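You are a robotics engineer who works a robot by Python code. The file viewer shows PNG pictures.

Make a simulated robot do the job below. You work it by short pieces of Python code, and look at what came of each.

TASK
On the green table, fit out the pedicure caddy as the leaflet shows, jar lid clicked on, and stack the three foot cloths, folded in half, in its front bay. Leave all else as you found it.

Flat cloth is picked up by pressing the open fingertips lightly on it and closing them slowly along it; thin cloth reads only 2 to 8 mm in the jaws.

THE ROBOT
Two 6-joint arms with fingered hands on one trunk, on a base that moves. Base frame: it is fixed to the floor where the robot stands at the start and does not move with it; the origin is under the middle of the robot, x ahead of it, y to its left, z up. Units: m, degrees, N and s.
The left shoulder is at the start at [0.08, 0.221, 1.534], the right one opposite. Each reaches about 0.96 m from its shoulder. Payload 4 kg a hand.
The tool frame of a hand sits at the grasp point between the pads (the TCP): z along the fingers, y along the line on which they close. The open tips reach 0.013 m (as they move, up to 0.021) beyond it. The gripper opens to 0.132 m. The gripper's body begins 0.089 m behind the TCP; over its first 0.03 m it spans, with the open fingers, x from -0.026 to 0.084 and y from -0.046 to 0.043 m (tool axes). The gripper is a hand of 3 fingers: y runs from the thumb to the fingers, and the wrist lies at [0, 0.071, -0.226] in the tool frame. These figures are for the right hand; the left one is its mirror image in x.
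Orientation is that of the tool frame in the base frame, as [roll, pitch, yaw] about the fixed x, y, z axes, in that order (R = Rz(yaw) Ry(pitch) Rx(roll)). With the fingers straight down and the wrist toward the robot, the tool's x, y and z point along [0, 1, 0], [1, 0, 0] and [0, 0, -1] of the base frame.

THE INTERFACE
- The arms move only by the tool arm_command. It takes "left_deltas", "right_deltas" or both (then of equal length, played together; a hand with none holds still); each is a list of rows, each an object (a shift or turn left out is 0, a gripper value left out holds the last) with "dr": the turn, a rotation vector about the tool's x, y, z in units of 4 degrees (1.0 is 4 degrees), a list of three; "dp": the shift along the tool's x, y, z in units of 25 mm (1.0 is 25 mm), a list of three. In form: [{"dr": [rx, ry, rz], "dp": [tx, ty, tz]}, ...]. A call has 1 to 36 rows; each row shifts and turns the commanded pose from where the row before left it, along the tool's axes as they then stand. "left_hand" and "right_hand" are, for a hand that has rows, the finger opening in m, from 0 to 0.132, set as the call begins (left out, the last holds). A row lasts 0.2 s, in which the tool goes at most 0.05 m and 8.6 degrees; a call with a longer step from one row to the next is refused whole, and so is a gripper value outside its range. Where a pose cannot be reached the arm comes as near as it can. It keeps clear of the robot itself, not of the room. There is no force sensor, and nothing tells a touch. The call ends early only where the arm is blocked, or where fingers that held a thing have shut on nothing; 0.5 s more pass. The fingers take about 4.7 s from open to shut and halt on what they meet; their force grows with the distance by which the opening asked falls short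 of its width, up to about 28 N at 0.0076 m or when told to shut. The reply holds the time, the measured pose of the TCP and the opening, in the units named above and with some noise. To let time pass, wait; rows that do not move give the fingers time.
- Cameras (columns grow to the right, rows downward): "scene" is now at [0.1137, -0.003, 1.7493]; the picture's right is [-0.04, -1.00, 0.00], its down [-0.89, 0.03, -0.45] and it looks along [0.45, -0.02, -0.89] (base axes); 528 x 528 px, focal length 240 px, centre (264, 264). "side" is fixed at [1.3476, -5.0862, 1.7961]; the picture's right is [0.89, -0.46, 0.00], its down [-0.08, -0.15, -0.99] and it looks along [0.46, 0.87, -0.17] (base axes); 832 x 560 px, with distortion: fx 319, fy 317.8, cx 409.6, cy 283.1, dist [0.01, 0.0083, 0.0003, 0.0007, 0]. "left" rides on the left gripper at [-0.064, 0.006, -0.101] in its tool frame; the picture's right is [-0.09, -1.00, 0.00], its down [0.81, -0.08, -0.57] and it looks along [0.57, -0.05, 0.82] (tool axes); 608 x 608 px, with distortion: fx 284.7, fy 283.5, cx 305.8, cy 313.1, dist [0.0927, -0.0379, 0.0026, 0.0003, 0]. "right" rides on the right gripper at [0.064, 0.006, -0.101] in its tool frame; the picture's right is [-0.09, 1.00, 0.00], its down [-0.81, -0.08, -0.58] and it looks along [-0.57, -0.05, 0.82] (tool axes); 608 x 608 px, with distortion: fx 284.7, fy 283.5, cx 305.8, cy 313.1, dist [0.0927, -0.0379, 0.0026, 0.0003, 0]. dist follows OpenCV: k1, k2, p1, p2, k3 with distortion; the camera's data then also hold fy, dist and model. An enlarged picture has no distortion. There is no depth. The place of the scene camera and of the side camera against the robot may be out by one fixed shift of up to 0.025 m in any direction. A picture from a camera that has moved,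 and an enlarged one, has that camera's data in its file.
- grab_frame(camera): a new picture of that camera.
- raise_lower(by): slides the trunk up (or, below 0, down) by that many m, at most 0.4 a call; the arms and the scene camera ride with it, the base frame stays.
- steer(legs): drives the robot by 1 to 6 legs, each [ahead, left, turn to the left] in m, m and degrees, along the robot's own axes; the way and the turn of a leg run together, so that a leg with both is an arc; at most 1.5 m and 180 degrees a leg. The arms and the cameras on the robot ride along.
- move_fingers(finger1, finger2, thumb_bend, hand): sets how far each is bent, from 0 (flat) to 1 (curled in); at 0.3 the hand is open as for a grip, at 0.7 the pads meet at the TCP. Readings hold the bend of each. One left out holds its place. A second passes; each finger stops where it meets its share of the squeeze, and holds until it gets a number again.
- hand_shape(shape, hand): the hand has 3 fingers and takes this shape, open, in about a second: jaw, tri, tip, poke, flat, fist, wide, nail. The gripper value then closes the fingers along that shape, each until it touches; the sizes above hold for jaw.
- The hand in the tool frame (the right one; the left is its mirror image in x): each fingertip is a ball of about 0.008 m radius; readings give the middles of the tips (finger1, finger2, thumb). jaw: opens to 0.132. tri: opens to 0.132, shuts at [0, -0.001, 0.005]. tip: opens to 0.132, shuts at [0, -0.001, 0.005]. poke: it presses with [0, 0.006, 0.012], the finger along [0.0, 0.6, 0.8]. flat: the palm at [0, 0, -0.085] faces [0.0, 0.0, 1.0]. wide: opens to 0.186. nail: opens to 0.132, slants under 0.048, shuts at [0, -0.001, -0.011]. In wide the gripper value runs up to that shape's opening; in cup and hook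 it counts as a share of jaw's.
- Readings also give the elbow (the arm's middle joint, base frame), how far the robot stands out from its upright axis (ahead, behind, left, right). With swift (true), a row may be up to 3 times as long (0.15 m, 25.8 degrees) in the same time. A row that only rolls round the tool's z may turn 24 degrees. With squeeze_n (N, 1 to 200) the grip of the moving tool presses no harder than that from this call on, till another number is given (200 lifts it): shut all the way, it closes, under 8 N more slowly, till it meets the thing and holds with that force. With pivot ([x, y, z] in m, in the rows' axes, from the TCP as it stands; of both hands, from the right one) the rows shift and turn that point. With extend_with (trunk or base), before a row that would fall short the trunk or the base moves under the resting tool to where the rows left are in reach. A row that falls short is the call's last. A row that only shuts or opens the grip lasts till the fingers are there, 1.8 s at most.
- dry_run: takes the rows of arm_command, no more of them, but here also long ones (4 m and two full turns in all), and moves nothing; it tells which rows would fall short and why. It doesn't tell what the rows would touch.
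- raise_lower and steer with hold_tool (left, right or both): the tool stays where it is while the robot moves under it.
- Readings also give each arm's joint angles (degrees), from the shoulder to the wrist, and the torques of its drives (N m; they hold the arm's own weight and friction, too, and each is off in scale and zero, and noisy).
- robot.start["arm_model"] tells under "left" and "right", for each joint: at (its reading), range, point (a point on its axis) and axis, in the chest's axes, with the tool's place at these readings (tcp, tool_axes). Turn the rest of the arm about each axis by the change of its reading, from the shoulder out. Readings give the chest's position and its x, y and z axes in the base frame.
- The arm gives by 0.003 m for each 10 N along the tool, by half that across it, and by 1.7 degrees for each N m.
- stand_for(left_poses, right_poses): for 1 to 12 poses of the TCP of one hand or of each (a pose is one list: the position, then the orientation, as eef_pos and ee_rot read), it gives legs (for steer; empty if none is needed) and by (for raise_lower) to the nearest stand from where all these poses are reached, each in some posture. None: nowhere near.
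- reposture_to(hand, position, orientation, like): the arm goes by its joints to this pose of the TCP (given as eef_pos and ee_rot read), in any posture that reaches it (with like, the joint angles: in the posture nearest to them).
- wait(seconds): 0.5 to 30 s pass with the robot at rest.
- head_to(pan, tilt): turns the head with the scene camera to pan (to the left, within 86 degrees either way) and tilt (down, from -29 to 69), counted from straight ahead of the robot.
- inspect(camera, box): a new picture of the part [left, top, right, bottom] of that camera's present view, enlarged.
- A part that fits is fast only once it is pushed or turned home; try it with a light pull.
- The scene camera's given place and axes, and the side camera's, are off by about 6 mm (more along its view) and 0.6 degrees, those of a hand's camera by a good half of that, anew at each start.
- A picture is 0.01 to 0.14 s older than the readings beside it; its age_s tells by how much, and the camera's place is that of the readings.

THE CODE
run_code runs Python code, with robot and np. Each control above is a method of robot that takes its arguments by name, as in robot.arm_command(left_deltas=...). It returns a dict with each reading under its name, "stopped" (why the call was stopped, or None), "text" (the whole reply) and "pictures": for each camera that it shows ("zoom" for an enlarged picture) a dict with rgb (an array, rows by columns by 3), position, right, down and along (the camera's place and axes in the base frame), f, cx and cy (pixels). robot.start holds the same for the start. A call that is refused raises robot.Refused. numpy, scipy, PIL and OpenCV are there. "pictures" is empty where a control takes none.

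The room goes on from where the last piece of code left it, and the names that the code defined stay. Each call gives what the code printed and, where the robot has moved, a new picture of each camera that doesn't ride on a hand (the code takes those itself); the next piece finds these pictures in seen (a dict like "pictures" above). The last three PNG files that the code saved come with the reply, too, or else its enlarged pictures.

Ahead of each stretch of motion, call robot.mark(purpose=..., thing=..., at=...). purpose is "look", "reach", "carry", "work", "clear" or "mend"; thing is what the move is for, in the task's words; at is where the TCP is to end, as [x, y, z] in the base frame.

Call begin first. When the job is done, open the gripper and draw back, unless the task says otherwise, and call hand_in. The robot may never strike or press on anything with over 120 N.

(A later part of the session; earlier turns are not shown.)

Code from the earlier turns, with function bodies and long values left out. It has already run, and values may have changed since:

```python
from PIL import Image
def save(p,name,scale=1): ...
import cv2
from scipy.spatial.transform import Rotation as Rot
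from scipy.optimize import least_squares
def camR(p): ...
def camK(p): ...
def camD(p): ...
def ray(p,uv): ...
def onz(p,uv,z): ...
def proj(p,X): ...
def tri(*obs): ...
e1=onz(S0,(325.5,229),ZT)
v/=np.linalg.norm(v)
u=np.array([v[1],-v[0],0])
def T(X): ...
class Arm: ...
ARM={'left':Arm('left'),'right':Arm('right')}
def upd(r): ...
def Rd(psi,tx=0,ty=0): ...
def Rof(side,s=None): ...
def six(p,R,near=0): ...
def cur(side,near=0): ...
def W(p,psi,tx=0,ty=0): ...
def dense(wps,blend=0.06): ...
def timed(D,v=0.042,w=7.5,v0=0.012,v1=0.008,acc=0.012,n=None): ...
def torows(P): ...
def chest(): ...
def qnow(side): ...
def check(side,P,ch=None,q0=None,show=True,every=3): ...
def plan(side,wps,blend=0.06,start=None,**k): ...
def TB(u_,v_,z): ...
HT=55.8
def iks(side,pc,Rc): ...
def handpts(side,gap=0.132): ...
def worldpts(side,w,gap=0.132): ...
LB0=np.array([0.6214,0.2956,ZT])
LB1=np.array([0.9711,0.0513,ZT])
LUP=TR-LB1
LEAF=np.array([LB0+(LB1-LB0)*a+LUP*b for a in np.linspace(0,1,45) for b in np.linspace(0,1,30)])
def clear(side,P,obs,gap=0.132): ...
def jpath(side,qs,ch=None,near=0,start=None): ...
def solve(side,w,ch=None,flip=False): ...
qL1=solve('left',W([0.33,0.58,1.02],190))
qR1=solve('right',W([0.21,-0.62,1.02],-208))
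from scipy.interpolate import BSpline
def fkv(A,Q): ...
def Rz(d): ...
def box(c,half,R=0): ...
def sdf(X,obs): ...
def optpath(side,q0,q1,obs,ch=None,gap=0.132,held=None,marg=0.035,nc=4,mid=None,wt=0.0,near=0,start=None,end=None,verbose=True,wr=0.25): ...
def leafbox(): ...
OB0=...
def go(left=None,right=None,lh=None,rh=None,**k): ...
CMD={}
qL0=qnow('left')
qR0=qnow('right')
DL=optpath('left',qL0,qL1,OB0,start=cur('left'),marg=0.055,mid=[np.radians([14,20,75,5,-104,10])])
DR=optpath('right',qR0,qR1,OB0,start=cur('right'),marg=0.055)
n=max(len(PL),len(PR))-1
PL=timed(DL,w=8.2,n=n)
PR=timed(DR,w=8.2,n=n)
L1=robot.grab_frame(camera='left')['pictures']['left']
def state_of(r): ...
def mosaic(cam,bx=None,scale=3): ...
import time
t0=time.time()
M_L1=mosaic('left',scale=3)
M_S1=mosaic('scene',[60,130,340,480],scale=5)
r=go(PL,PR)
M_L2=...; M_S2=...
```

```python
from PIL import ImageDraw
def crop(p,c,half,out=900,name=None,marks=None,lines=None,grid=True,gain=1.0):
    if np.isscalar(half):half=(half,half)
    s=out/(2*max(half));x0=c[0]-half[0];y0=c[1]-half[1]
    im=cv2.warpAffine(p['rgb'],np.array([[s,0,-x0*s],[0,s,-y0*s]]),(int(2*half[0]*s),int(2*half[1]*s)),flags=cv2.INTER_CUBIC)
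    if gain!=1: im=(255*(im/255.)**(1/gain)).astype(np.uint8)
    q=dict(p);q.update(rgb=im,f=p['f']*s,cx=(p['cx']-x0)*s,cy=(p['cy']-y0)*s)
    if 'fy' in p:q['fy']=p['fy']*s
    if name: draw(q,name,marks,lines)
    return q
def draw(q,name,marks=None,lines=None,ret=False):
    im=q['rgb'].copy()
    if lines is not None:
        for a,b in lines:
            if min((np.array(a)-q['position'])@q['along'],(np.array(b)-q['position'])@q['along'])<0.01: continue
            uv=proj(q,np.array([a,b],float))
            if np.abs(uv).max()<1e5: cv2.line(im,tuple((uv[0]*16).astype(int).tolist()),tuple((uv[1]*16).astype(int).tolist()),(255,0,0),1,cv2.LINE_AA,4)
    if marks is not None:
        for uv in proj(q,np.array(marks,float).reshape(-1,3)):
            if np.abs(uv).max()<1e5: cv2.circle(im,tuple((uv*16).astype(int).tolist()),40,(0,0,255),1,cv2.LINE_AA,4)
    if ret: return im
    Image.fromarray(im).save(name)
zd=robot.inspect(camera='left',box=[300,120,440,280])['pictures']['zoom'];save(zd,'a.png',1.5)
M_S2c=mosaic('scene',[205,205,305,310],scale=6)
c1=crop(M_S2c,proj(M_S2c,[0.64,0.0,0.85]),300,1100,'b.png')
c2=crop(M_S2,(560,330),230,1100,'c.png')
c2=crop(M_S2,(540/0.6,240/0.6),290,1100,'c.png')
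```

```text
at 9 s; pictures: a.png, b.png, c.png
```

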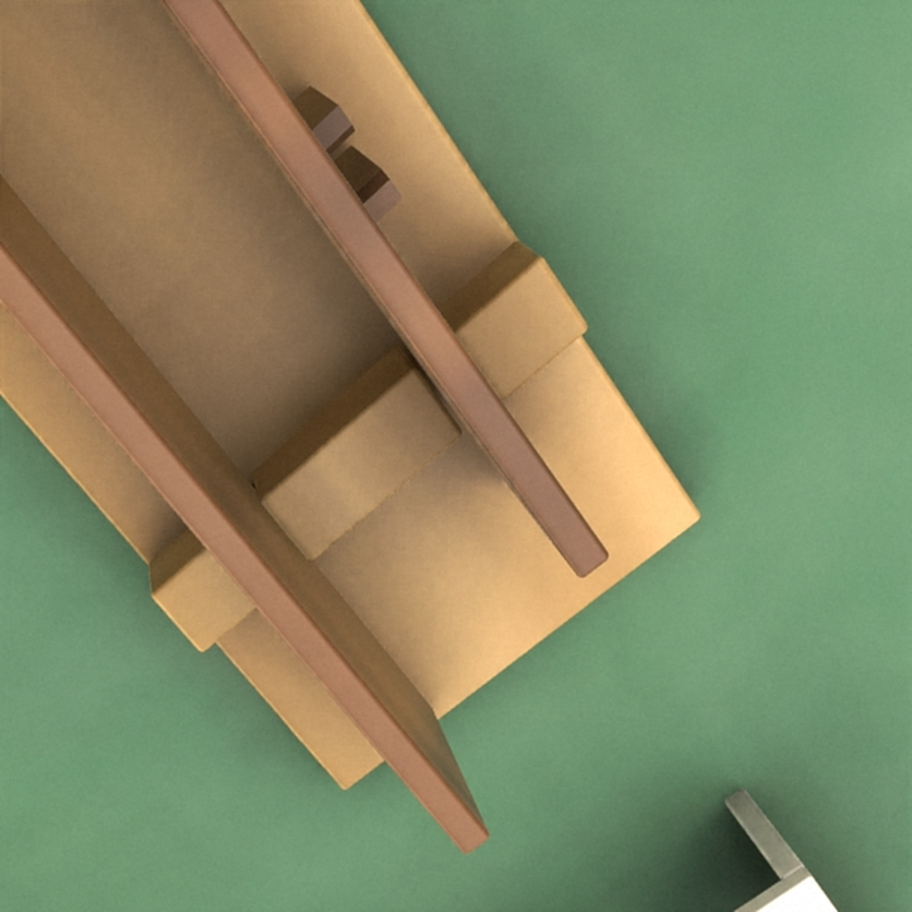

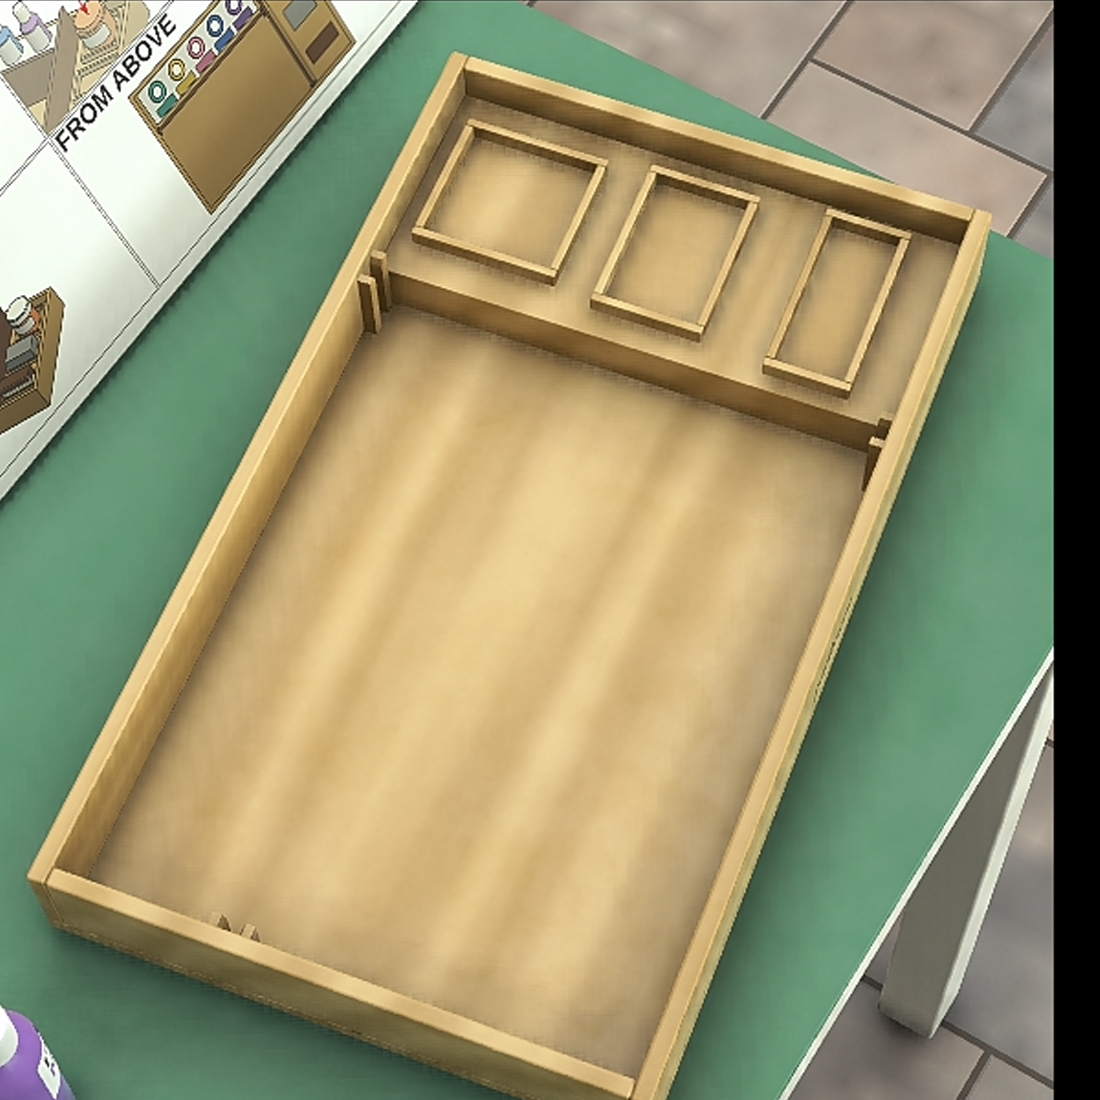

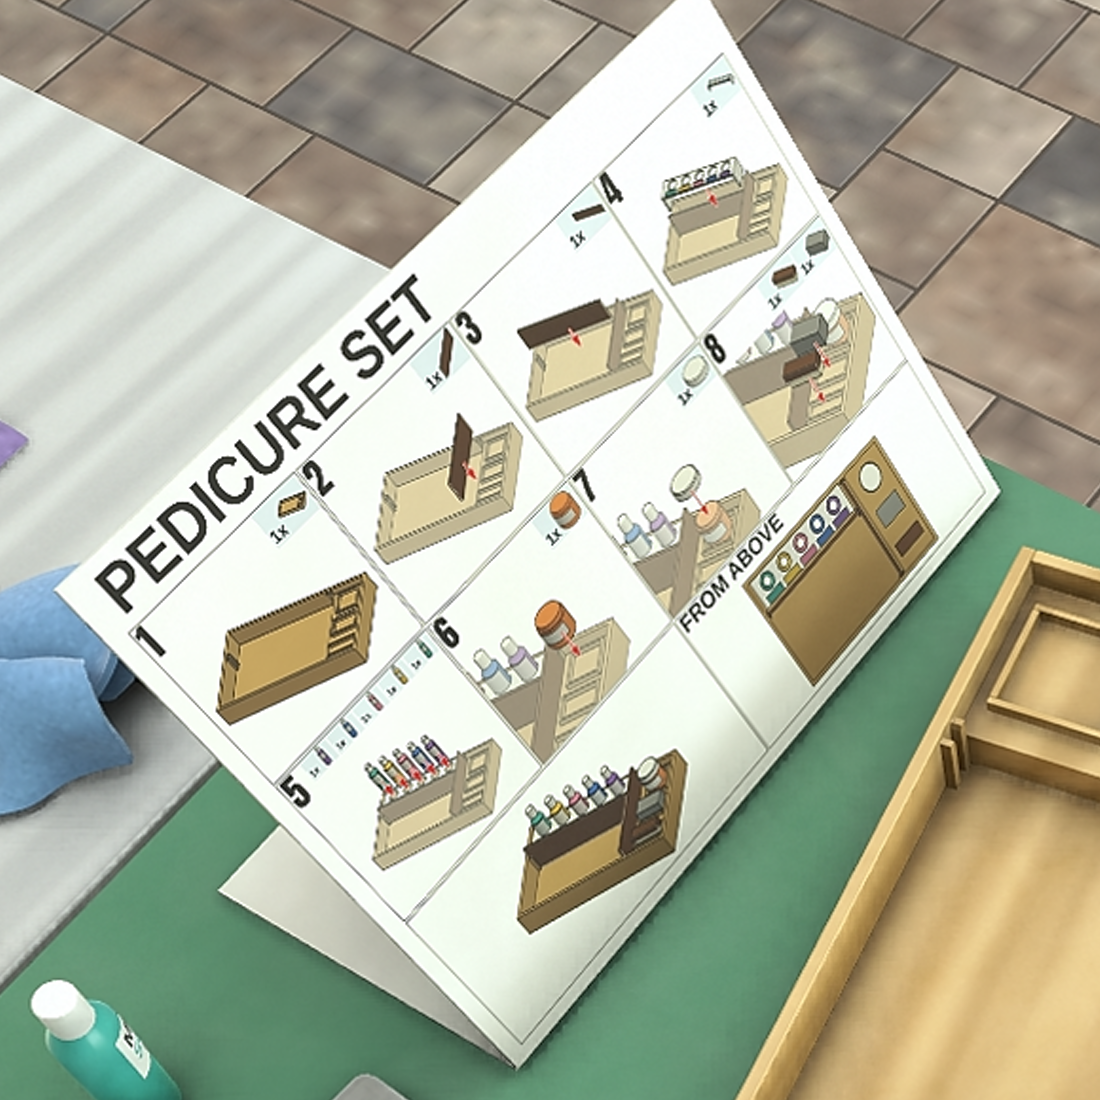

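```python
G={'rSF':[(351,474),(711,459)],'rSB':[(382,441),(748,510)],'rMB':[(537,541),(489,664)],'rMF':[(509,580),(446,631)],
 'cBL':[(574,463),(577,707)],'cFL':[(745,527),(451,797)],'hF':[(363,545),(583,433)],'hB':[(318,513),(680,356)],'w1':[(422,689),(333,495)],'leafBL':[(529,403),(698,643)],
 'pur':[(560,506),(507,747)],'yel':[(332,626),(391,503)],'pink':[(627,658),(305,771)]}
PT={}
for k,(a,b) in G.items():
    X,e=tri((M_S2,np.array(a)/0.6),(M_L2,np.array(b)/0.55));PT[k]=X;print(k,X,np.round(e[0]*2e3,1))
def montage(items,name,half=40,cell=200,cols=6):
    ims=[]
    for lab,p,uv in items:
        h=half(p) if callable(half) else half
        q=crop(p,uv,h,cell);im=q['rgb'].copy();c=cell//2
        for a,b in(((c-25,c),(c-6,c)),((c+6,c),(c+25,c)),((c,c-25),(c,c-6)),((c,c+6),(c,c+25))):cv2.line(im,a,b,(255,0,0),1)
        cv2.putText(im,lab,(3,14),0,0.45,(0,0,255),1,cv2.LINE_AA);im[-1]=0;im[:,-1]=0;ims.append(im)
    while len(ims)%cols:ims.append(np.zeros_like(ims[0]))
    Image.fromarray(np.vstack([np.hstack(ims[i:i+cols]) for i in range(0,len(ims),cols)])).save(name)
save(M_L1,'a.png',0.55)
items=[]
for k,(a,b) in G.items(): items+=[(k+' S2',M_S2,np.array(a)/0.6),(k+' L2',M_L2,np.array(b)/0.55)]
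montage(items,'b.png',half=25)
```

```text
rSF [0.5038 0.5201 0.8495] 7.2
rSB [0.5543 0.4862 0.8506] 10.2
rMB [0.3957 0.2471 0.8554] 8.7
rMF [0.3445 0.2802 0.8513] 6.2
cBL [0.5068 0.2046 0.859 ] 11.6
cFL [ 0.4072 -0.0324  0.8613] 17.7
hF [0.4117 0.501  0.813 ] 8.0
hB [0.4621 0.5772 0.8088] 7.1
w1 [0.218  0.3873 0.8142] 5.6
leafBL [0.6283 0.291  0.8124] 11.0
pur [0.4242 0.2057 0.9176] 12.8
yel [0.2809 0.4644 0.9175] 4.7
pink [0.2335 0.1126 0.9212] 10.3
at 9 s; pictures: a.png, b.png
```

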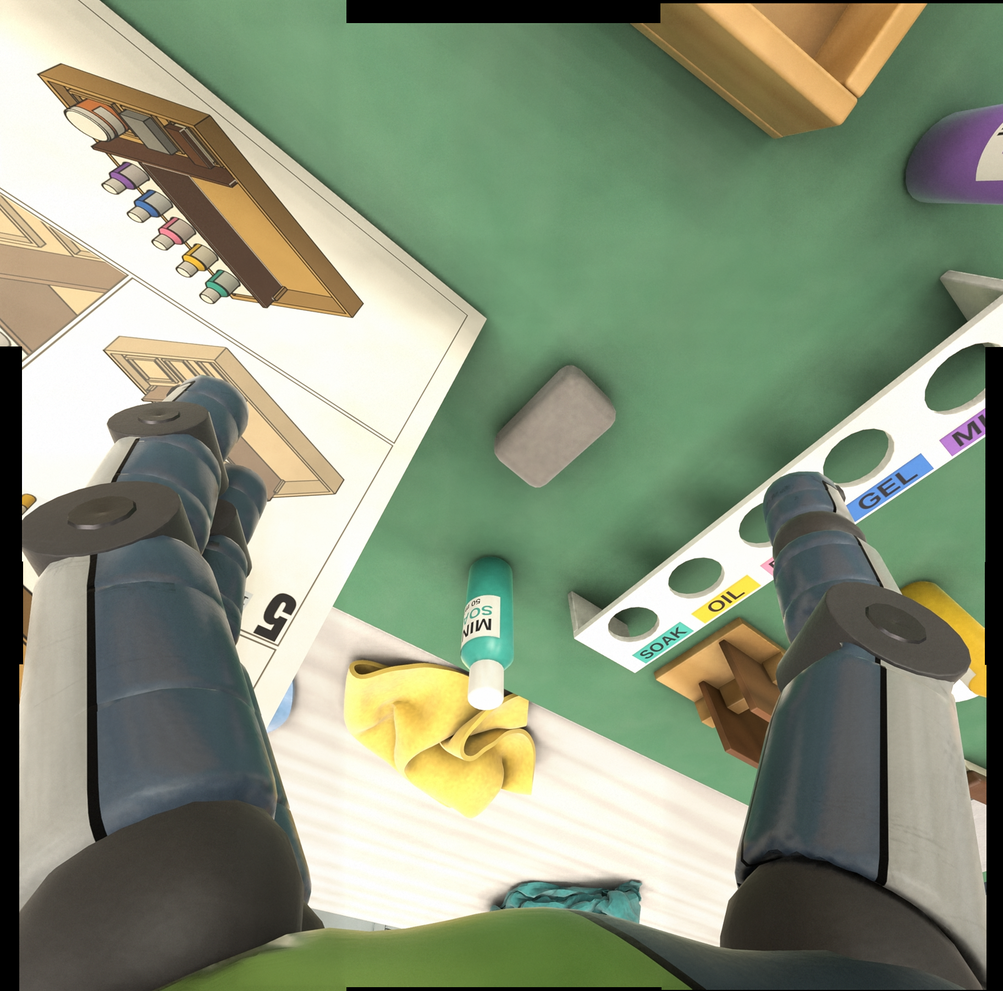

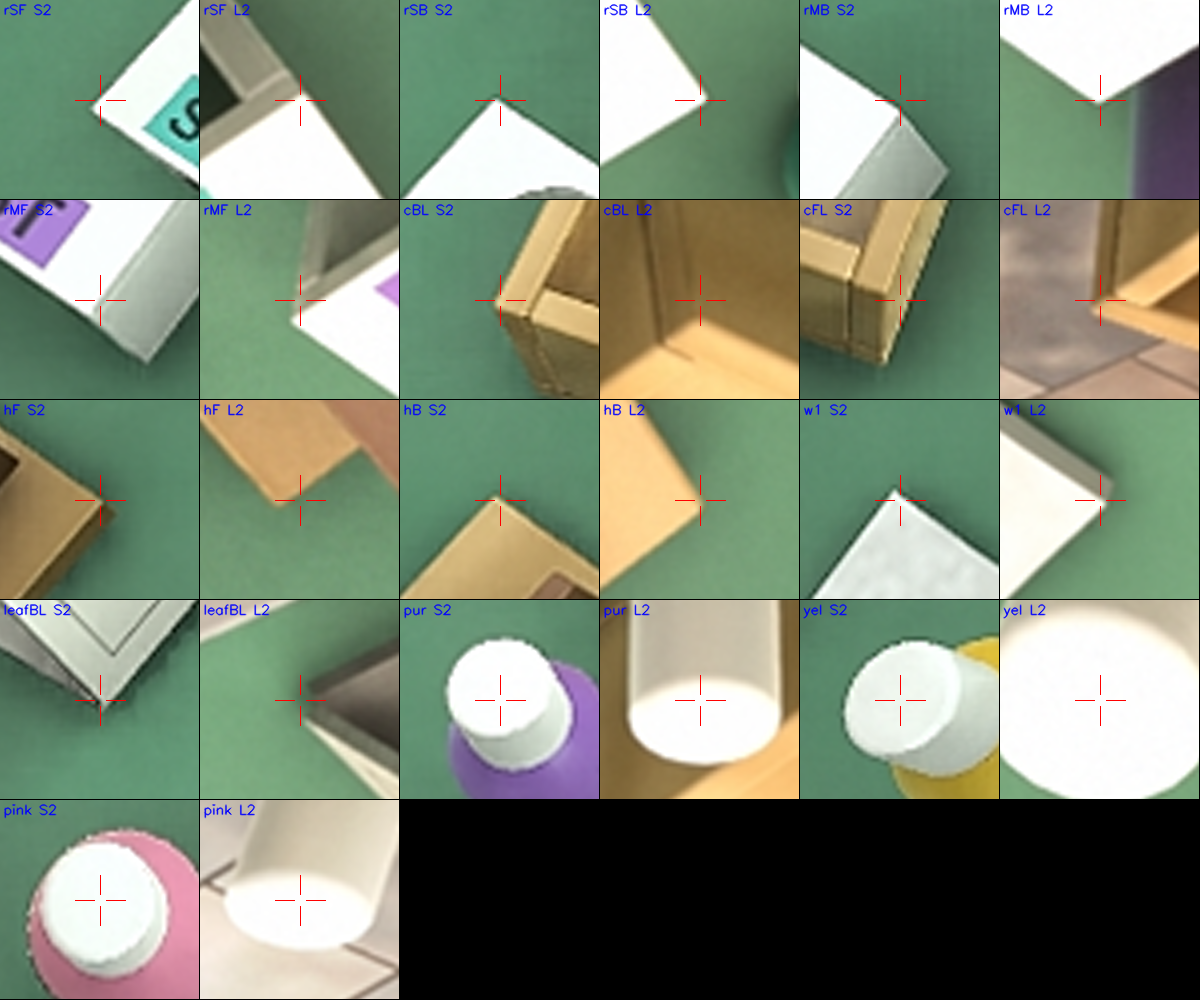

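```python
OFF={'rSF':[(-8,7),(2,-7)],'rSB':[(-3,-3),(8,-2)],'rMB':[(1,10),(0,3)],'rMF':[(-9,15),(-9,20)],'cBL':[(-5,3),(0,19)],'cFL':[(-10,-5),(-10,10)],'hF':[(3,1),(-21,7)],'hB':[(-4,-5),(2,9)],'w1':[(-6,-10),(7,3)],'leafBL':[(5,8),(2,18)],'pur':[(1,-11),(5,20)],'yel':[(2,-1),(2,6)],'pink':[(-2,2),(-2,11)]}
V={'S2':M_S2,'L2':M_L2,'L1':M_L1}
OBS=[]
for k,(a,b) in G.items():
    OBS+=[(k,'S2',np.array(a)/0.6+np.array(OFF[k][0])/4),(k,'L2',np.array(b)/0.55+np.array(OFF[k][1])/4)]
G1={'rSF':(635,672),'rSB':(575,637),'cBL':(857,103),'hF':(738,618),'hB':(655,677),'leafBL':(487,318),'teal':(487,699),'leafI':(468,315),'leafM':(393,443),'gel1':(919,454),'gel2':(933,469),'oil1':(746,575),'oil2':(759,585),'soak1':(632,655),'soak2':(644,664)}
items=[(k+' L1',M_L1,np.array(a)/0.55) for k,a in G1.items()]
G2={'teal':(383,383),'leafI':(529,394),'leafM':(461,330)}
items+=[(k+' S2',M_S2,np.array(a)/0.6) for k,a in G2.items()]
for k in['gel1','gel2','oil1','oil2','soak1','soak2']:
    X=onz(M_L1,np.array(G1[k])/0.55,0.848);PT[k]=X
    items+=[(k+' S2',M_S2,proj(M_S2,X+[-.004,.002,0])),(k+' L2',M_L2,proj(M_L2,X))]
montage(items,'b.png',half=25)
```

```text
at 9 s; pictures: b.png
```

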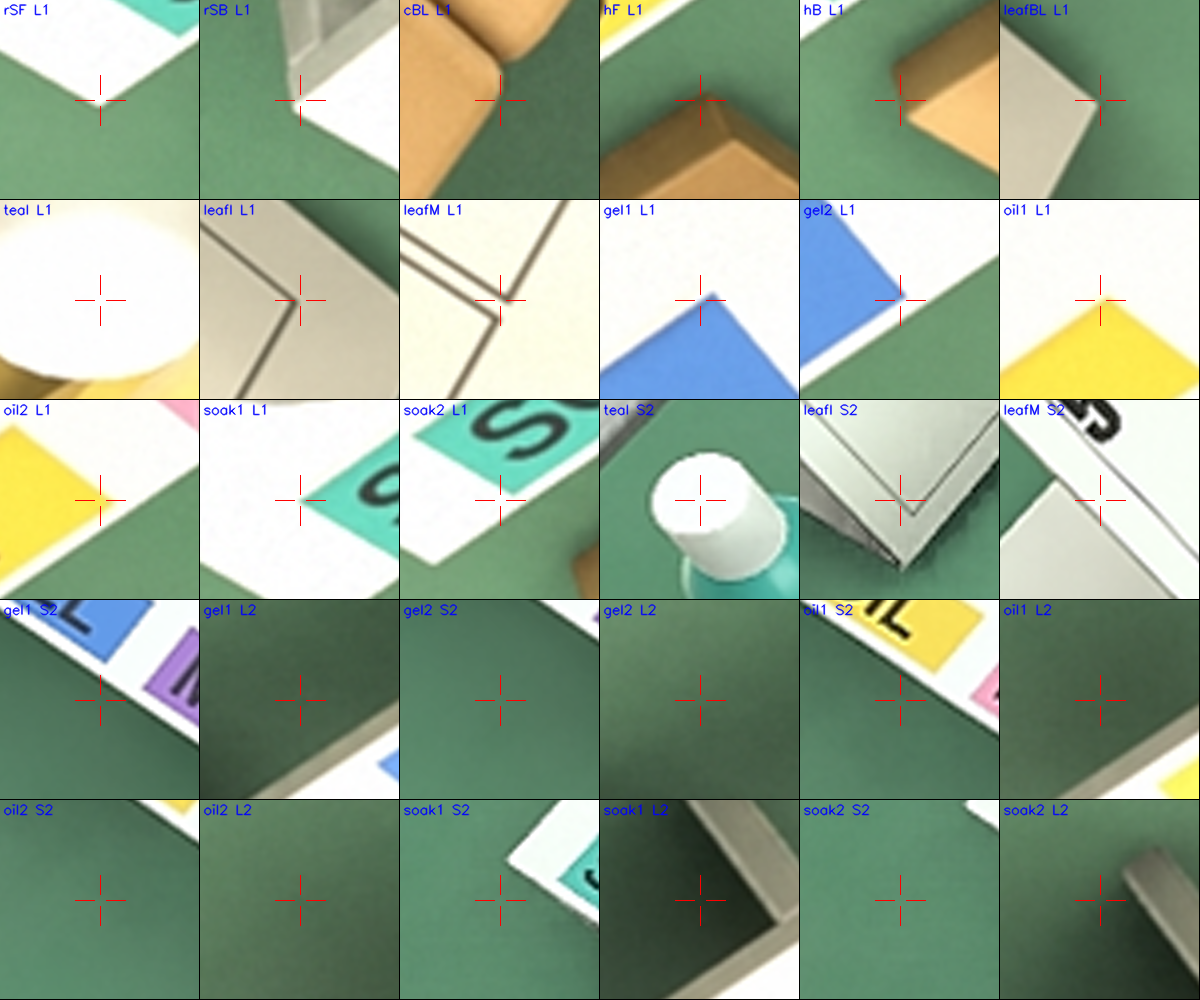

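```python
O1={'rSF':(0,8),'rSB':(-8,9),'hF':(34,40),'hB':(6,18),'leafBL':(0,4),'teal':(-5,-5),'leafI':(-5,1)}
for k,o in O1.items(): OBS.append((k,'L1',np.array(G1[k])/0.55+np.array(o)/4))
OBS.append(('cBL','L1',np.array((838,124))/0.55))
OBS+=[('teal','S2',np.array(G2['teal'])/0.6+np.array((0,-7))/4),('leafI','S2',np.array(G2['leafI'])/0.6+np.array((14,15))/4)]
CAL={'left':np.zeros(6),'right':np.zeros(6),'scene':np.zeros(6)}
def fix(p,cal=None,extra=None):
    if 'raw' in p: p={**p,**p['raw']}
    c=(cal or CAL)[p['cam']];R=camR(p);q=dict(p);q['raw']={k:p[k] for k in('position','right','down','along')}
    pos=p['position']+R@c[3:];R=R@cv2.Rodrigues(c[:3].copy())[0]
    if extra is not None: pos=pos+extra[3:];R=cv2.Rodrigues(extra[:3].copy())[0]@R
    q.update(position=pos,right=R[:,0],down=R[:,1],along=R[:,2]);return q
def pj(p,X):
    Xc=(np.asarray(X)-p['position'])@np.array([p['right'],p['down'],p['along']]).T
    return np.stack([Xc[...,0]/Xc[...,2]*p['f']+p['cx'],Xc[...,1]/Xc[...,2]*p.get('fy',p['f'])+p['cy']],-1)
names=sorted({o[0] for o in OBS})
for k in names:
    ob=[(V[v_],uv) for kk,v_,uv in OBS if kk==k];PT[k]=tri(*ob)[0]
    ob=[(V[v_],uv) for kk,v_,uv in OBS if kk==k and v_!='S2']
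    if len(ob)>1:print(k,'L1-L2',tri(*ob))
def res(x):
    cal={'left':x[:6],'scene':x[6:12]};F={k:fix(p,cal) for k,p in V.items()};X=dict(zip(names,x[12:].reshape(-1,3)))
    return np.r_[np.concatenate([pj(F[v_],X[k])-uv for k,v_,uv in OBS]),x[:3]/np.radians(.35),x[3:6]/.003,x[6:9]/np.radians(.6),x[9:12]/.015]
s=least_squares(res,np.r_[np.zeros(12),np.concatenate([PT[k] for k in names])],loss='soft_l1',x_scale=0.001)
x=s.x;print('left',np.degrees(x[:3]),x[3:6]*1e3,'scene',np.degrees(x[6:9]),x[9:12]*1e3)
for (k,v_,uv),e in zip(OBS,s.fun[:2*len(OBS)].reshape(-1,2)):
    if np.abs(e).max()>1:print(k,v_,e.round(1))
for k,X in zip(names,x[12:].reshape(-1,3)):PT[k]=X;print(k,X)
CAL['left']=x[:6];CAL['scene']=x[6:12]
```

```text
cBL L1-L2 (array([0.506 , 0.2107, 0.8714]), [0.003394199275514248, 0.0033941992755142426])
hB L1-L2 (array([0.4558, 0.5777, 0.8262]), [0.003774780227612854, 0.0037747802276129425])
hF L1-L2 (array([0.4071, 0.5017, 0.8259]), [0.003969997500978569, 0.003969997500978411])
leafBL L1-L2 (array([0.6241, 0.2951, 0.8235]), [0.003831914118516272, 0.003831914118516458])
rSB L1-L2 (array([0.5483, 0.491 , 0.8622]), [0.003741252381842726, 0.003741252381842788])
rSF L1-L2 (array([0.4962, 0.5242, 0.8626]), [0.0036570664232596158, 0.0036570664232597515])
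left [ 0.0817 -0.1943  0.3548] [-2.135   1.0988  0.977 ] scene [ 0.0937 -0.2591 -0.5306] [-3.5375 -7.6605 -1.3793]
cBL [0.5036 0.2102 0.8693]
cFL [ 0.4063 -0.0243  0.8693]
hB [0.4574 0.5771 0.8254]
hF [0.4076 0.5021 0.8255]
leafBL [0.6232 0.2939 0.8234]
leafI [0.6332 0.2921 0.8285]
pink [0.2346 0.1182 0.9258]
pur [0.4245 0.2104 0.9255]
rMB [0.394 0.252 0.862]
rMF [0.342  0.2856 0.8614]
rSB [0.5495 0.4891 0.862 ]
rSF [0.4977 0.523  0.862 ]
teal [0.6096 0.4708 0.9255]
w1 [0.2206 0.3922 0.823 ]
yel [0.2814 0.4677 0.9255]
at 9 s; pictures: none, as the robot has not moved
```

```python
ZT=0.819
zd['cam']='left'
S2=fix(M_S2);L2=fix(M_L2);L1f=fix(M_L1);S2c=fix(M_S2c);zdf=fix(zd)
cA=crop(S2,(300/0.6,570/0.6),130,900,'a.png',gain=1.6)
cB=crop(L1f,(730/0.55,690/0.55),170,900,'b.png',gain=1.4)
z5b=robot.inspect(camera='side',box=[143,285,175,305])['pictures']['zoom'];save(z5b,'c.png',1.3)
```

```text
at 9 s; pictures: a.png, b.png, c.png
```

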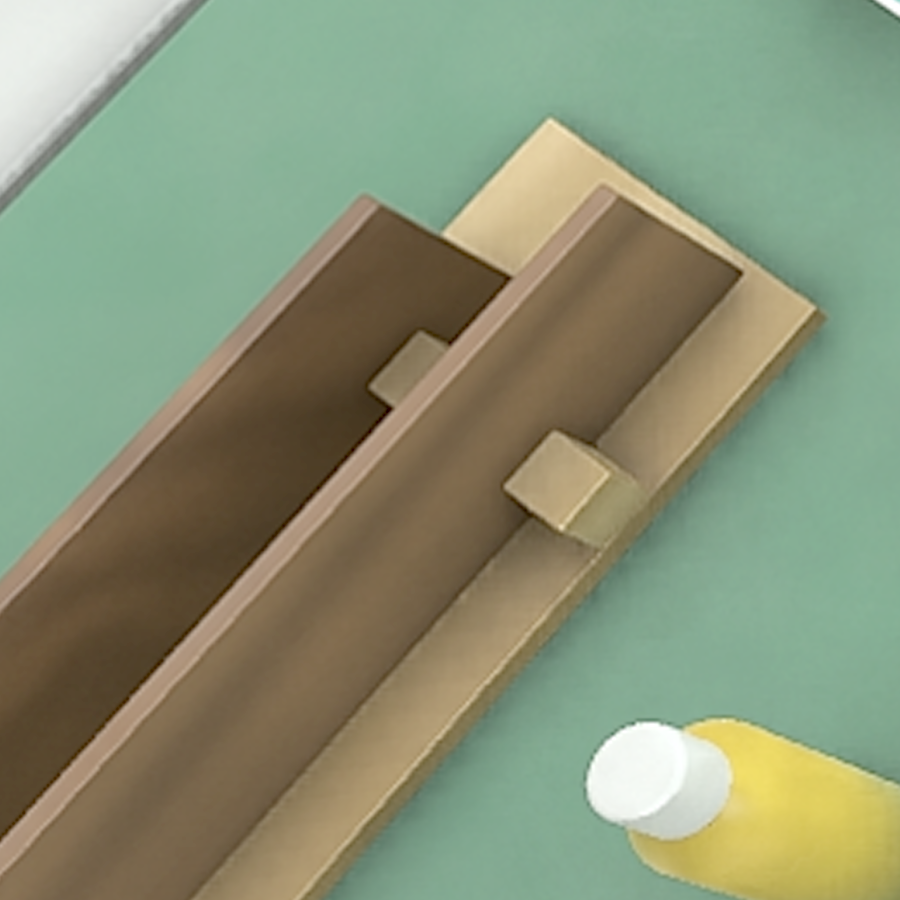

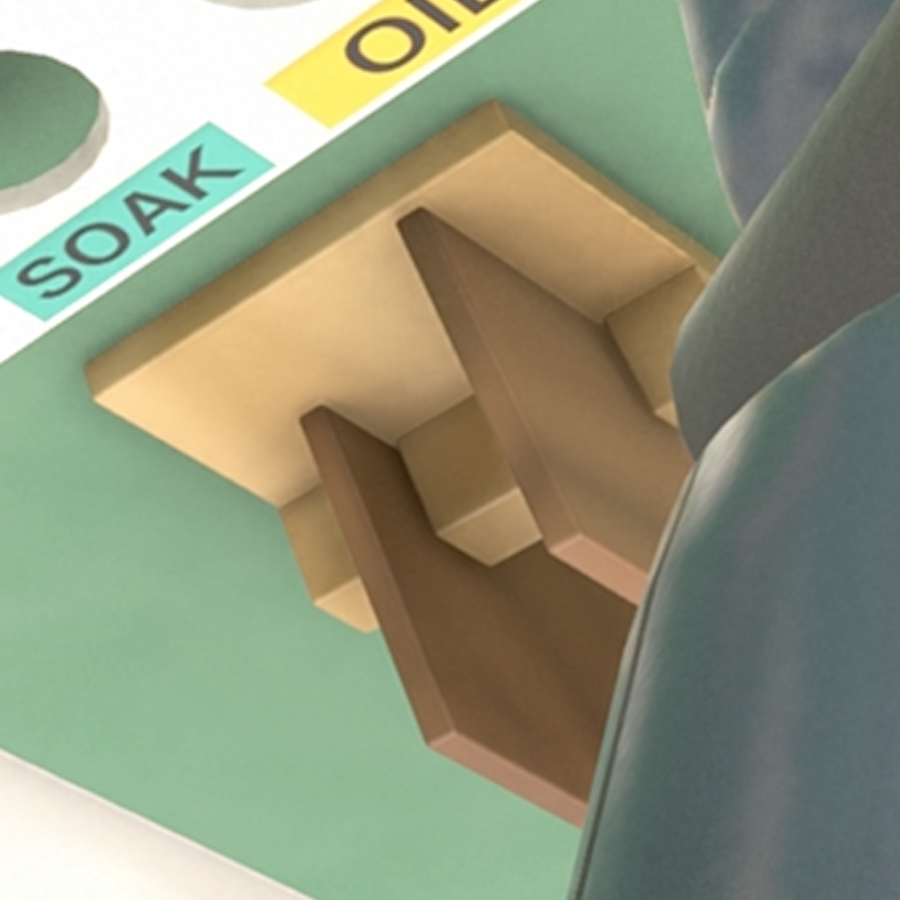

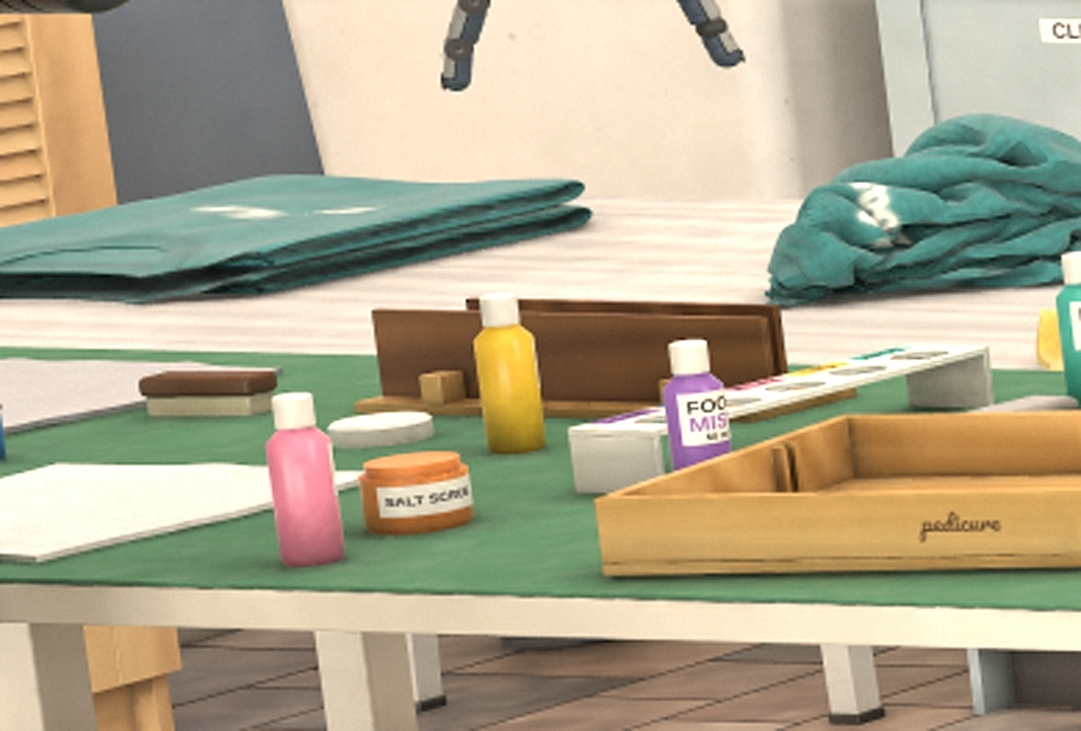

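```python
def pr(n,X): print(n,np.round(X,4),'T',T(X).round(3))
X,e=tri((cA,(364,193)),(cB,(430,746)),(zdf,(608/1.5,558/1.5)));pr('short top back',X);print(e);sb=X
X,e=tri((cA,(378,203)),(cB,(453,733)),(zdf,(583/1.5,577/1.5)));pr('short top front',X);print(e);sf=X
X,e=tri((cA,(604,184)),(cB,(552,553)),(zdf,(490/1.5,838/1.5)));pr('long top back',X);print(e);lb=X
X,e=tri((cA,(619,194)),(cB,(578,534)),(zdf,(468/1.5,852/1.5)));pr('long top front',X);print(e);lf=X
X,e=tri((cA,(744,271)),(cB,(421,208)));pr('long bottom front',X);print(e)
X,e=tri((cA,(556,430)),(zdf,(265/1.5,603/1.5)));pr('block top',X);print(e)
a=onz(cA,(0,582),sb[2]);print('short dir',np.degrees(np.arctan2(*(a-sb)[1::-1])),'len seen',np.linalg.norm(a-sb))
a=onz(cA,(0,847),lb[2]);print('long dir',np.degrees(np.arctan2(*(a-lb)[1::-1])))
for uv in[(338,108),(354,128),(385,178),(400,196)]:pr('rib',onz(zdf,np.array(uv)/1.5,0.868))
c1=crop(S2c,proj(M_S2c,[0.64,0.0,0.85]),300,1100)
C4=[onz(c1,uv,0.869) for uv in[(28,879),(454,52),(991,214)]]
for X in C4:pr('caddy',X)
print(np.linalg.norm(C4[1]-C4[0]),np.linalg.norm(C4[2]-C4[1]),np.degrees(np.arctan2(*(C4[1]-C4[0])[1::-1])),np.degrees(np.arctan2(*(C4[1]-C4[2])[1::-1])))
for k in['rSF','rSB','rMB','rMF','teal','yel','pur','pink']:pr(k,PT[k])
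print(np.linalg.norm(PT['rSF']-PT['rMF']),np.linalg.norm(PT['rSF']-PT['rSB']),np.degrees(np.arctan2(*(PT['rSF']-PT['rMF'])[1::-1])))
```

```text
short top back [0.4186 0.5783 0.8881] T [0.549 0.787]
[6.460876443304172e-05, 5.980580700361487e-05, 0.00010941986928526319]
short top front [0.4161 0.5744 0.888 ] T [0.544 0.787]
[0.0001472268444750199, 0.0001093896577614931, 0.0001482289459569105]
long top back [0.4195 0.5246 0.8882] T [0.505 0.757]
[0.0005330687862794771, 0.00036478291320049094, 0.00022183837041903846]
long top front [0.4169 0.5207 0.8878] T [0.5   0.756]
[0.00025264822868292525, 0.00019614733986866512, 8.276570415788875e-05]
long bottom front [0.4167 0.5205 0.8267] T [0.5   0.757]
[6.24046674766238e-05, 6.240466747674944e-05]
block top [0.373  0.5445 0.8484] T [0.495 0.806]
[0.0003696764284345731, 0.00036967642843450374]
short dir 146.47596187655387 len seen 0.10330701933196693
long dir 146.60929476016858
rib [0.3551 0.6279 0.868 ] T [0.554 0.868]
rib [0.3585 0.626  0.868 ] T [0.555 0.864]
rib [0.3657 0.6207 0.868 ] T [0.554 0.855]
rib [0.369  0.6189 0.868 ] T [0.555 0.851]
caddy [0.5022 0.2099 0.869 ] T [0.291 0.511]
caddy [0.8985 0.0469 0.869 ] T [0.379 0.092]
caddy [ 0.8023 -0.1864  0.869 ] T [0.132 0.04 ]
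0.4284726000814276 0.2523667148197659 -22.360298347125344 67.60253460052843
rSF [0.4977 0.523  0.862 ] T [0.548 0.691]
rSB [0.5495 0.4891 0.862 ] T [0.549 0.629]
rMB [0.394 0.252 0.862] T [0.265 0.624]
rMF [0.342  0.2856 0.8614] T [0.264 0.686]
teal [0.6096 0.4708 0.9255] T [0.567 0.569]
yel [0.2814 0.4677 0.9255] T [0.38  0.839]
pur [0.4245 0.2104 0.9255] T [0.248 0.576]
pink [0.2346 0.1182 0.9258] T [0.065 0.681]
0.2839126317089166 0.06194271950279585 56.744097300889266
at 9 s; pictures: none, as the robot has not moved
```

```python
def rotv(a,th):
    K=np.array([[0,-a[2],a[1]],[a[2],0,-a[0]],[-a[1],a[0],0]]);th=np.asarray(th)[...,None,None];return np.eye(3)+np.sin(th)*K+(1-np.cos(th))*(K@K)
def sang(a,p,q):
    p=p-(p@a)[...,None]*a;q=q-(q@a)[...,None]*a;return np.arctan2(np.cross(p,q)@a,(p*q).sum(-1))
def mv(R,x): return np.einsum('...ij,...j->...i',R,x)
def ikv(A,p,R,flip=False):
    p=np.atleast_2d(p);R=np.broadcast_to(R,(len(p),3,3));w0=A.pt[4];w=p+mv(R,A.R0.T@(w0-A.tcp))
    d1=sang(A.ax[0],np.broadcast_to(w0-A.pt[0],w.shape),w-A.pt[0]);R1=rotv(A.ax[0],d1);w1=mv(R1.transpose(0,2,1),w-A.pt[0])+A.pt[0]
    s=A.pt[1];e=A.pt[2];l1=np.linalg.norm(e-s);l2=np.linalg.norm(w0-e);D=np.linalg.norm(w1-s,axis=1)
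    cs=(D**2-l1**2-l2**2)/(2*l1*l2);b=np.arccos(np.clip(cs,-1,1));b0=sang(A.ax[2],e-s,w0-e);d3=np.sign(b0)*b-b0
    R3=rotv(A.ax[2],d3);w2=mv(R3,w0-e)+e;d2=sang(A.ax[1],w2-s,w1-s);R2=rotv(A.ax[1],d2)
    M=(R1@R2@R3).transpose(0,2,1)@R@A.R0.T;a4,a5,a6=A.ax[3:];t=mv(M,a6)
    g0=sang(a5,a4,a6);g=np.arccos(np.clip(t@a4,-1,1))*np.sign(g0)*(-1 if flip else 1);d5=g-g0;R5=rotv(a5,d5)
    d4=sang(a4,mv(R5,a6),t);R4=rotv(a4,d4);d6=sang(a6,np.broadcast_to(a5,t.shape),mv((R4@R5).transpose(0,2,1)@M,a5))
    Q=np.stack([d1,d2,d3,d4,d5,d6],1)+A.at;Q=(Q+np.pi)%(2*np.pi)-np.pi
    m=np.degrees(np.minimum(Q-A.rng[:,0],A.rng[:,1]-Q));m[:,2]=np.minimum(m[:,2],(l1+l2-D)*1000*0.7)
    return Q,m
A=ARM['left'];p,R=A.fk(qL1);print(np.degrees(ikv(A,p,R)[0]),np.degrees(qL1))
A=ARM['right'];p,R=A.fk(qR1);print(np.degrees(ikv(A,p,R)[0]),np.degrees(qR1))
# caddy frame: x along length from left outer end, y from front outer side, z up from table
CH=-22.38;ex=Rz(CH)[:,0];ey=Rz(CH)[:,1];CO=C4[0]*[1,1,0]-ey*0.2524
def CW(x,y,z): return CO+ex*x+ey*y+[0,0,z]
def CL(X): X=np.array(X)-CO;return np.array([X@ex,X@ey,X[2]])
for n_,uv,z in[('back slot L rib',(367,277),.866),('back slot R rib',(380,254),.866),('front L',(875,440),.866),('left rib b',(220,915),.866),('left rib f',(254,927),.866),('jar a',(413,232),.853),('jar c',(607,160),.853),('pum a',(591,296),.853),('pum c',(758,199),.853),('br a',(764,362),.853),('br c',(911,233),.853)]:
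    print(n_,CL(onz(c1,uv,z)))
def margins(side,poses,bu,bv,hd,zc):
    # robot centre grid in table frame, heading hd (world), chest height zc
    c=np.stack([e1[0]+u[0]*bu+v[0]*bv,e1[1]+u[1]*bu+v[1]*bv,0*bu+zc],-1).reshape(-1,3);C=Rz(hd);c=c+C@[0.004,0,0]
    m=np.full(len(c),99.)
    for p,R in poses: m=np.minimum(m,ikv(ARM[side],(p-c)@C,C.T@R)[1].min(1))
    return m.reshape(bu.shape)
def Ry(d): return Rot.from_euler('y',d,degrees=True).as_matrix()
def Rx(d): return Rot.from_euler('x',d,degrees=True).as_matrix()
def col(p,psi,up,t=0): return [(p+[0,0,h],Rd(psi)@Ry(t)) for h in(0,up/2,up)]
BU,BV=np.meshgrid(np.arange(-0.36,0.03,0.04),np.arange(0.1,1.31,0.04)[::-1],indexing='ij')
def show(m): 
    print('      '+''.join('%-5.1f'%x for x in BV[0,::5]))
    for i in range(len(m))[::-1]: print('%5.2f '%BU[i,0]+''.join('.' if x<2 else str(min(9,int(x/2))) for x in m[i]))
TASK={'short':(TB(.546,.905,.872),56.5,0.035,CW(.318,.126,.873),157.6,0.055),'long':(TB(.502,.912,.872),56.6,0.035,CW(.162,.175,.873),67.6,0.055),'rack':(TB(.406,.632,.864),-33.3,0.02,CW(.162,.238,.882),67.6,0.065)}
for name,(p0,a0,u0,p1,a1,u1) in TASK.items():
  for side in['left']:
    for f0,f1 in([(0,0),(180,180)] if name=='short' else [(0,0),(180,180),(0,180),(180,0)] if name=='long' else[(0,0)]):
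        best=np.full(BU.shape,-99.)
        for zc in(1.584,1.54,1.50,1.45):
            best=np.maximum(best,margins(side,col(p0,a0+f0,u0)+col(p1,a1+f1,u1),BU,BV,HT,zc))
        print(name,side,f0,f1,best.max().round(1))
        if best.max()>2:show(best)
```

```text
[[ 62.5365   2.9726 107.5388  30.8417 -84.3939 131.6732]] [ 62.531    2.9663 107.5454  30.8393 -84.3916 131.6778]
[[ 79.5345   0.1873 110.744   30.3859 -84.2732 132.6943]] [ 79.5378   0.1759 110.7491  30.3877 -84.2693 132.6884]
back slot L rib [0.3035 0.242  0.866 ]
back slot R rib [0.3165 0.2414 0.866 ]
front L [0.3028 0.0119 0.866 ]
left rib b [0.0135 0.1787 0.866 ]
left rib f [0.0137 0.1646 0.866 ]
jar a [0.3408 0.237  0.853 ]
jar c [0.408  0.1711 0.853 ]
pum a [0.3368 0.1515 0.853 ]
pum c [0.4116 0.1008 0.853 ]
br a [0.3313 0.07   0.853 ]
br c [0.4181 0.0317 0.853 ]
short left 0 0 -1.1
short left 180 180 -2.4
long left 0 0 2.8
      1.3  1.1  0.9  0.7  0.5  0.3  0.1  
-0.00 ...................1..1........
-0.04 ...............................
-0.08 ...............................
-0.12 ...............................
-0.16 ...............................
-0.20 ...............................
-0.24 ...............................
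-0.28 ...............................
-0.32 ...............................
-0.36 ...............................
long left 180 180 33.5
      1.3  1.1  0.9  0.7  0.5  0.3  0.1  
-0.00 .................279999999952..
-0.04 .................26999999974...
-0.08 .................1599999995....
-0.12 .................149999994.....
-0.16 ..................4789982......
-0.20 ..................36794........
-0.24 ..................251..........
-0.28 ...............................
-0.32 ...............................
-0.36 ...............................
long left 0 180 2.8
      1.3  1.1  0.9  0.7  0.5  0.3  0.1  
-0.00 ...................1..1........
-0.04 ...............................
-0.08 ...............................
-0.12 ...............................
-0.16 ...............................
-0.20 ...............................
-0.24 ...............................
-0.28 ...............................
-0.32 ...............................
-0.36 ...............................
long left 180 0 19.0
      1.3  1.1  0.9  0.7  0.5  0.3  0.1  
-0.00 .................26976532......
-0.04 .................15975321......
-0.08 .................145653........
-0.12 ..................3541.........
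-0.16 ..................2341.........
-0.20 ....................1..........
-0.24 ...............................
-0.28 ...............................
-0.32 ...............................
-0.36 ...............................
rack left 0 0 13.6
      1.3  1.1  0.9  0.7  0.5  0.3  0.1  
-0.00 .................126431........
-0.04 ..................44421........
-0.08 ..................23431........
-0.12 ...................1231........
-0.16 .....................1.........
-0.20 ...............................
-0.24 ...............................
-0.28 ...............................
-0.32 ...............................
-0.36 ...............................
at 9 s; pictures: none, as the robot has not moved
```

```python
p0=TB(.546,.905,.872)
for f in(0,180):
  for t in(-15,-8,0,8,15):
    row=[]
    for zc in(1.584,1.56,1.54,1.52,1.50,1.48):
        c=np.array([0.005,0,zc]);Q,m=ikv(ARM['left'],np.array([p0+[0,0,h] for h in(0,0.02,0.04)])-c,Rd(56.5+f)@Ry(t));row.append('%5.1f(j%d)'%(m.min(),m.min(0).argmin()))
    print(f,t,*row)
BU,BV=np.meshgrid(np.arange(-0.2,0.03,0.02),np.arange(0.2,0.71,0.02)[::-1],indexing='ij')
for f in(0,180):
  for zc in(1.584,1.53):
    print('place short',f,zc);show(margins('left',col(CW(.31,.126,.873),157.6+f,0.055),BU,BV,HT,zc))
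for zc in(1.584,1.53):
    print('long 180->0',zc);show(margins('left',col(TB(.502,.912,.872),236.6,0.035)+col(CW(.162,.172,.873),67.6,0.055),BU,BV,HT,zc))
    print('rack',zc);show(margins('left',col(TB(.406,.632,.862),-33.3,0.02)+col(CW(.162,.238,.88),67.6,0.06),BU,BV,HT,zc))
```

```text
0 -15 -19.1(j2)  -8.2(j2)  -3.0(j4)  -7.7(j4) -11.8(j4) -15.7(j4)
0 -8 -14.7(j2)  -3.7(j2)  -3.8(j4)  -8.2(j4) -12.2(j4) -15.9(j4)
0 0 -12.2(j2)  -1.3(j2)  -4.1(j4)  -8.4(j4) -12.3(j4) -16.0(j4)
0 8 -12.8(j2)  -1.8(j2)  -3.9(j4)  -8.2(j4) -12.1(j4) -15.7(j4)
0 15 -15.7(j2)  -4.6(j2)  -3.3(j4)  -7.7(j4) -11.7(j4) -15.3(j4)
180 -15  -0.0(j5)  -2.1(j5)  -3.5(j5)  -4.8(j5)  -6.0(j5)  -7.1(j5)
180 -8  -6.9(j5)  -7.8(j5)  -7.8(j5)  -7.8(j5)  -7.5(j5)  -7.0(j5)
180 0  -1.3(j5)  -1.7(j5)  -2.0(j5)  -2.3(j5)  -2.6(j5)  -2.8(j5)
180 8   6.0(j5)   4.3(j5)   3.2(j5)   2.1(j5)   1.1(j5)   0.2(j5)
180 15  11.8(j5)   9.2(j5)   7.4(j5)   5.7(j5)   4.1(j5)   2.7(j5)
place short 0 1.584
      0.7  0.6  0.5  0.4  0.3  0.2  
 0.02 .................112356799
-0.00 ..............112345678999
-0.02 ..........1112234567899999
-0.04 .........22334456678999999
-0.06 .........14455677899999999
-0.08 ..........3667789999999999
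-0.10 ..........1688999999999999
-0.12 ...........389999999999999
-0.14 ...........159999999999999
-0.16 ............26999999999999
-0.18 .............3799999999999
-0.20 ..............489999999999
place short 0 1.53
      0.7  0.6  0.5  0.4  0.3  0.2  
 0.02 ..................12235689
-0.00 ...............11233467899
-0.02 ............11223445679999
-0.04 ........111223344567899999
-0.06 .......2223334556789999999
-0.08 .......1344455677899999999
-0.10 ........455667789999999999
-0.12 ........167788999999999999
-0.14 .........38899999999999999
-0.16 .........15999999999999999
-0.18 ..........2799999999999999
-0.20 ...........489999999999999
place short 180 1.584
      0.7  0.6  0.5  0.4  0.3  0.2  
 0.02 ..........................
-0.00 ..........................
-0.02 ..........................
-0.04 ..........................
-0.06 ..........................
-0.08 ..........................
-0.10 ..........................
-0.12 ..........................
-0.14 ..........................
-0.16 ..........................
-0.18 .....................1....
-0.20 ......................11..
place short 180 1.53
      0.7  0.6  0.5  0.4  0.3  0.2  
 0.02 ..........................
-0.00 ..........................
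-0.02 ..........................
-0.04 ..........................
-0.06 ..........................
-0.08 ..........................
-0.10 ..........................
-0.12 ..........................
-0.14 ..........................
-0.16 ..........................
-0.18 ..........................
-0.20 ..........................
long 180->0 1.584
      0.7  0.6  0.5  0.4  0.3  0.2  
 0.02 .....3899987765543321.....
-0.00 .....1699877655433211.....
-0.02 ......38987665433211......
-0.04 ......1598765443211.......
-0.06 .......2677654322.........
-0.08 ........37655432..........
-0.10 .........465431...........
-0.12 .........1431.............
-0.14 ..........................
-0.16 ..........................
-0.18 ..........................
-0.20 ..........................
rack 1.584
      0.7  0.6  0.5  0.4  0.3  0.2  
 0.02 ......55665443211.........
-0.00 ......2676543321..........
-0.02 .......376543211..........
-0.04 ........4654321...........
-0.06 .........454321...........
-0.08 ..........44321...........
-0.10 ...........33211..........
-0.12 ............3321..........
-0.14 .............121..........
-0.16 ...............21.........
-0.18 .................1........
-0.20 ..........................
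long 180->0 1.53
      0.7  0.6  0.5  0.4  0.3  0.2  
 0.02 ....246765443221..........
-0.00 ....24665543221...........
-0.02 ....2456543321............
-0.04 ....1356543211............
-0.06 ....134543321.............
-0.08 .....24543221.............
-0.10 ......4543211.............
-0.12 .......54321..............
-0.14 .......15321..............
-0.16 ........14321.............
-0.18 .........131..............
-0.20 ..........................
rack 1.53
      0.7  0.6  0.5  0.4  0.3  0.2  
 0.02 ......112211..............
-0.00 ....1122321...............
-0.02 ....2223321...............
-0.04 .....333321...............
-0.06 ......44321...............
-0.08 .......4321...............
-0.10 .......1321...............
-0.12 ........131...............
-0.14 ..........21..............
-0.16 ...........2..............
-0.18 ............1.............
-0.20 ..........................
at 9 s; pictures: none, as the robot has not moved
```

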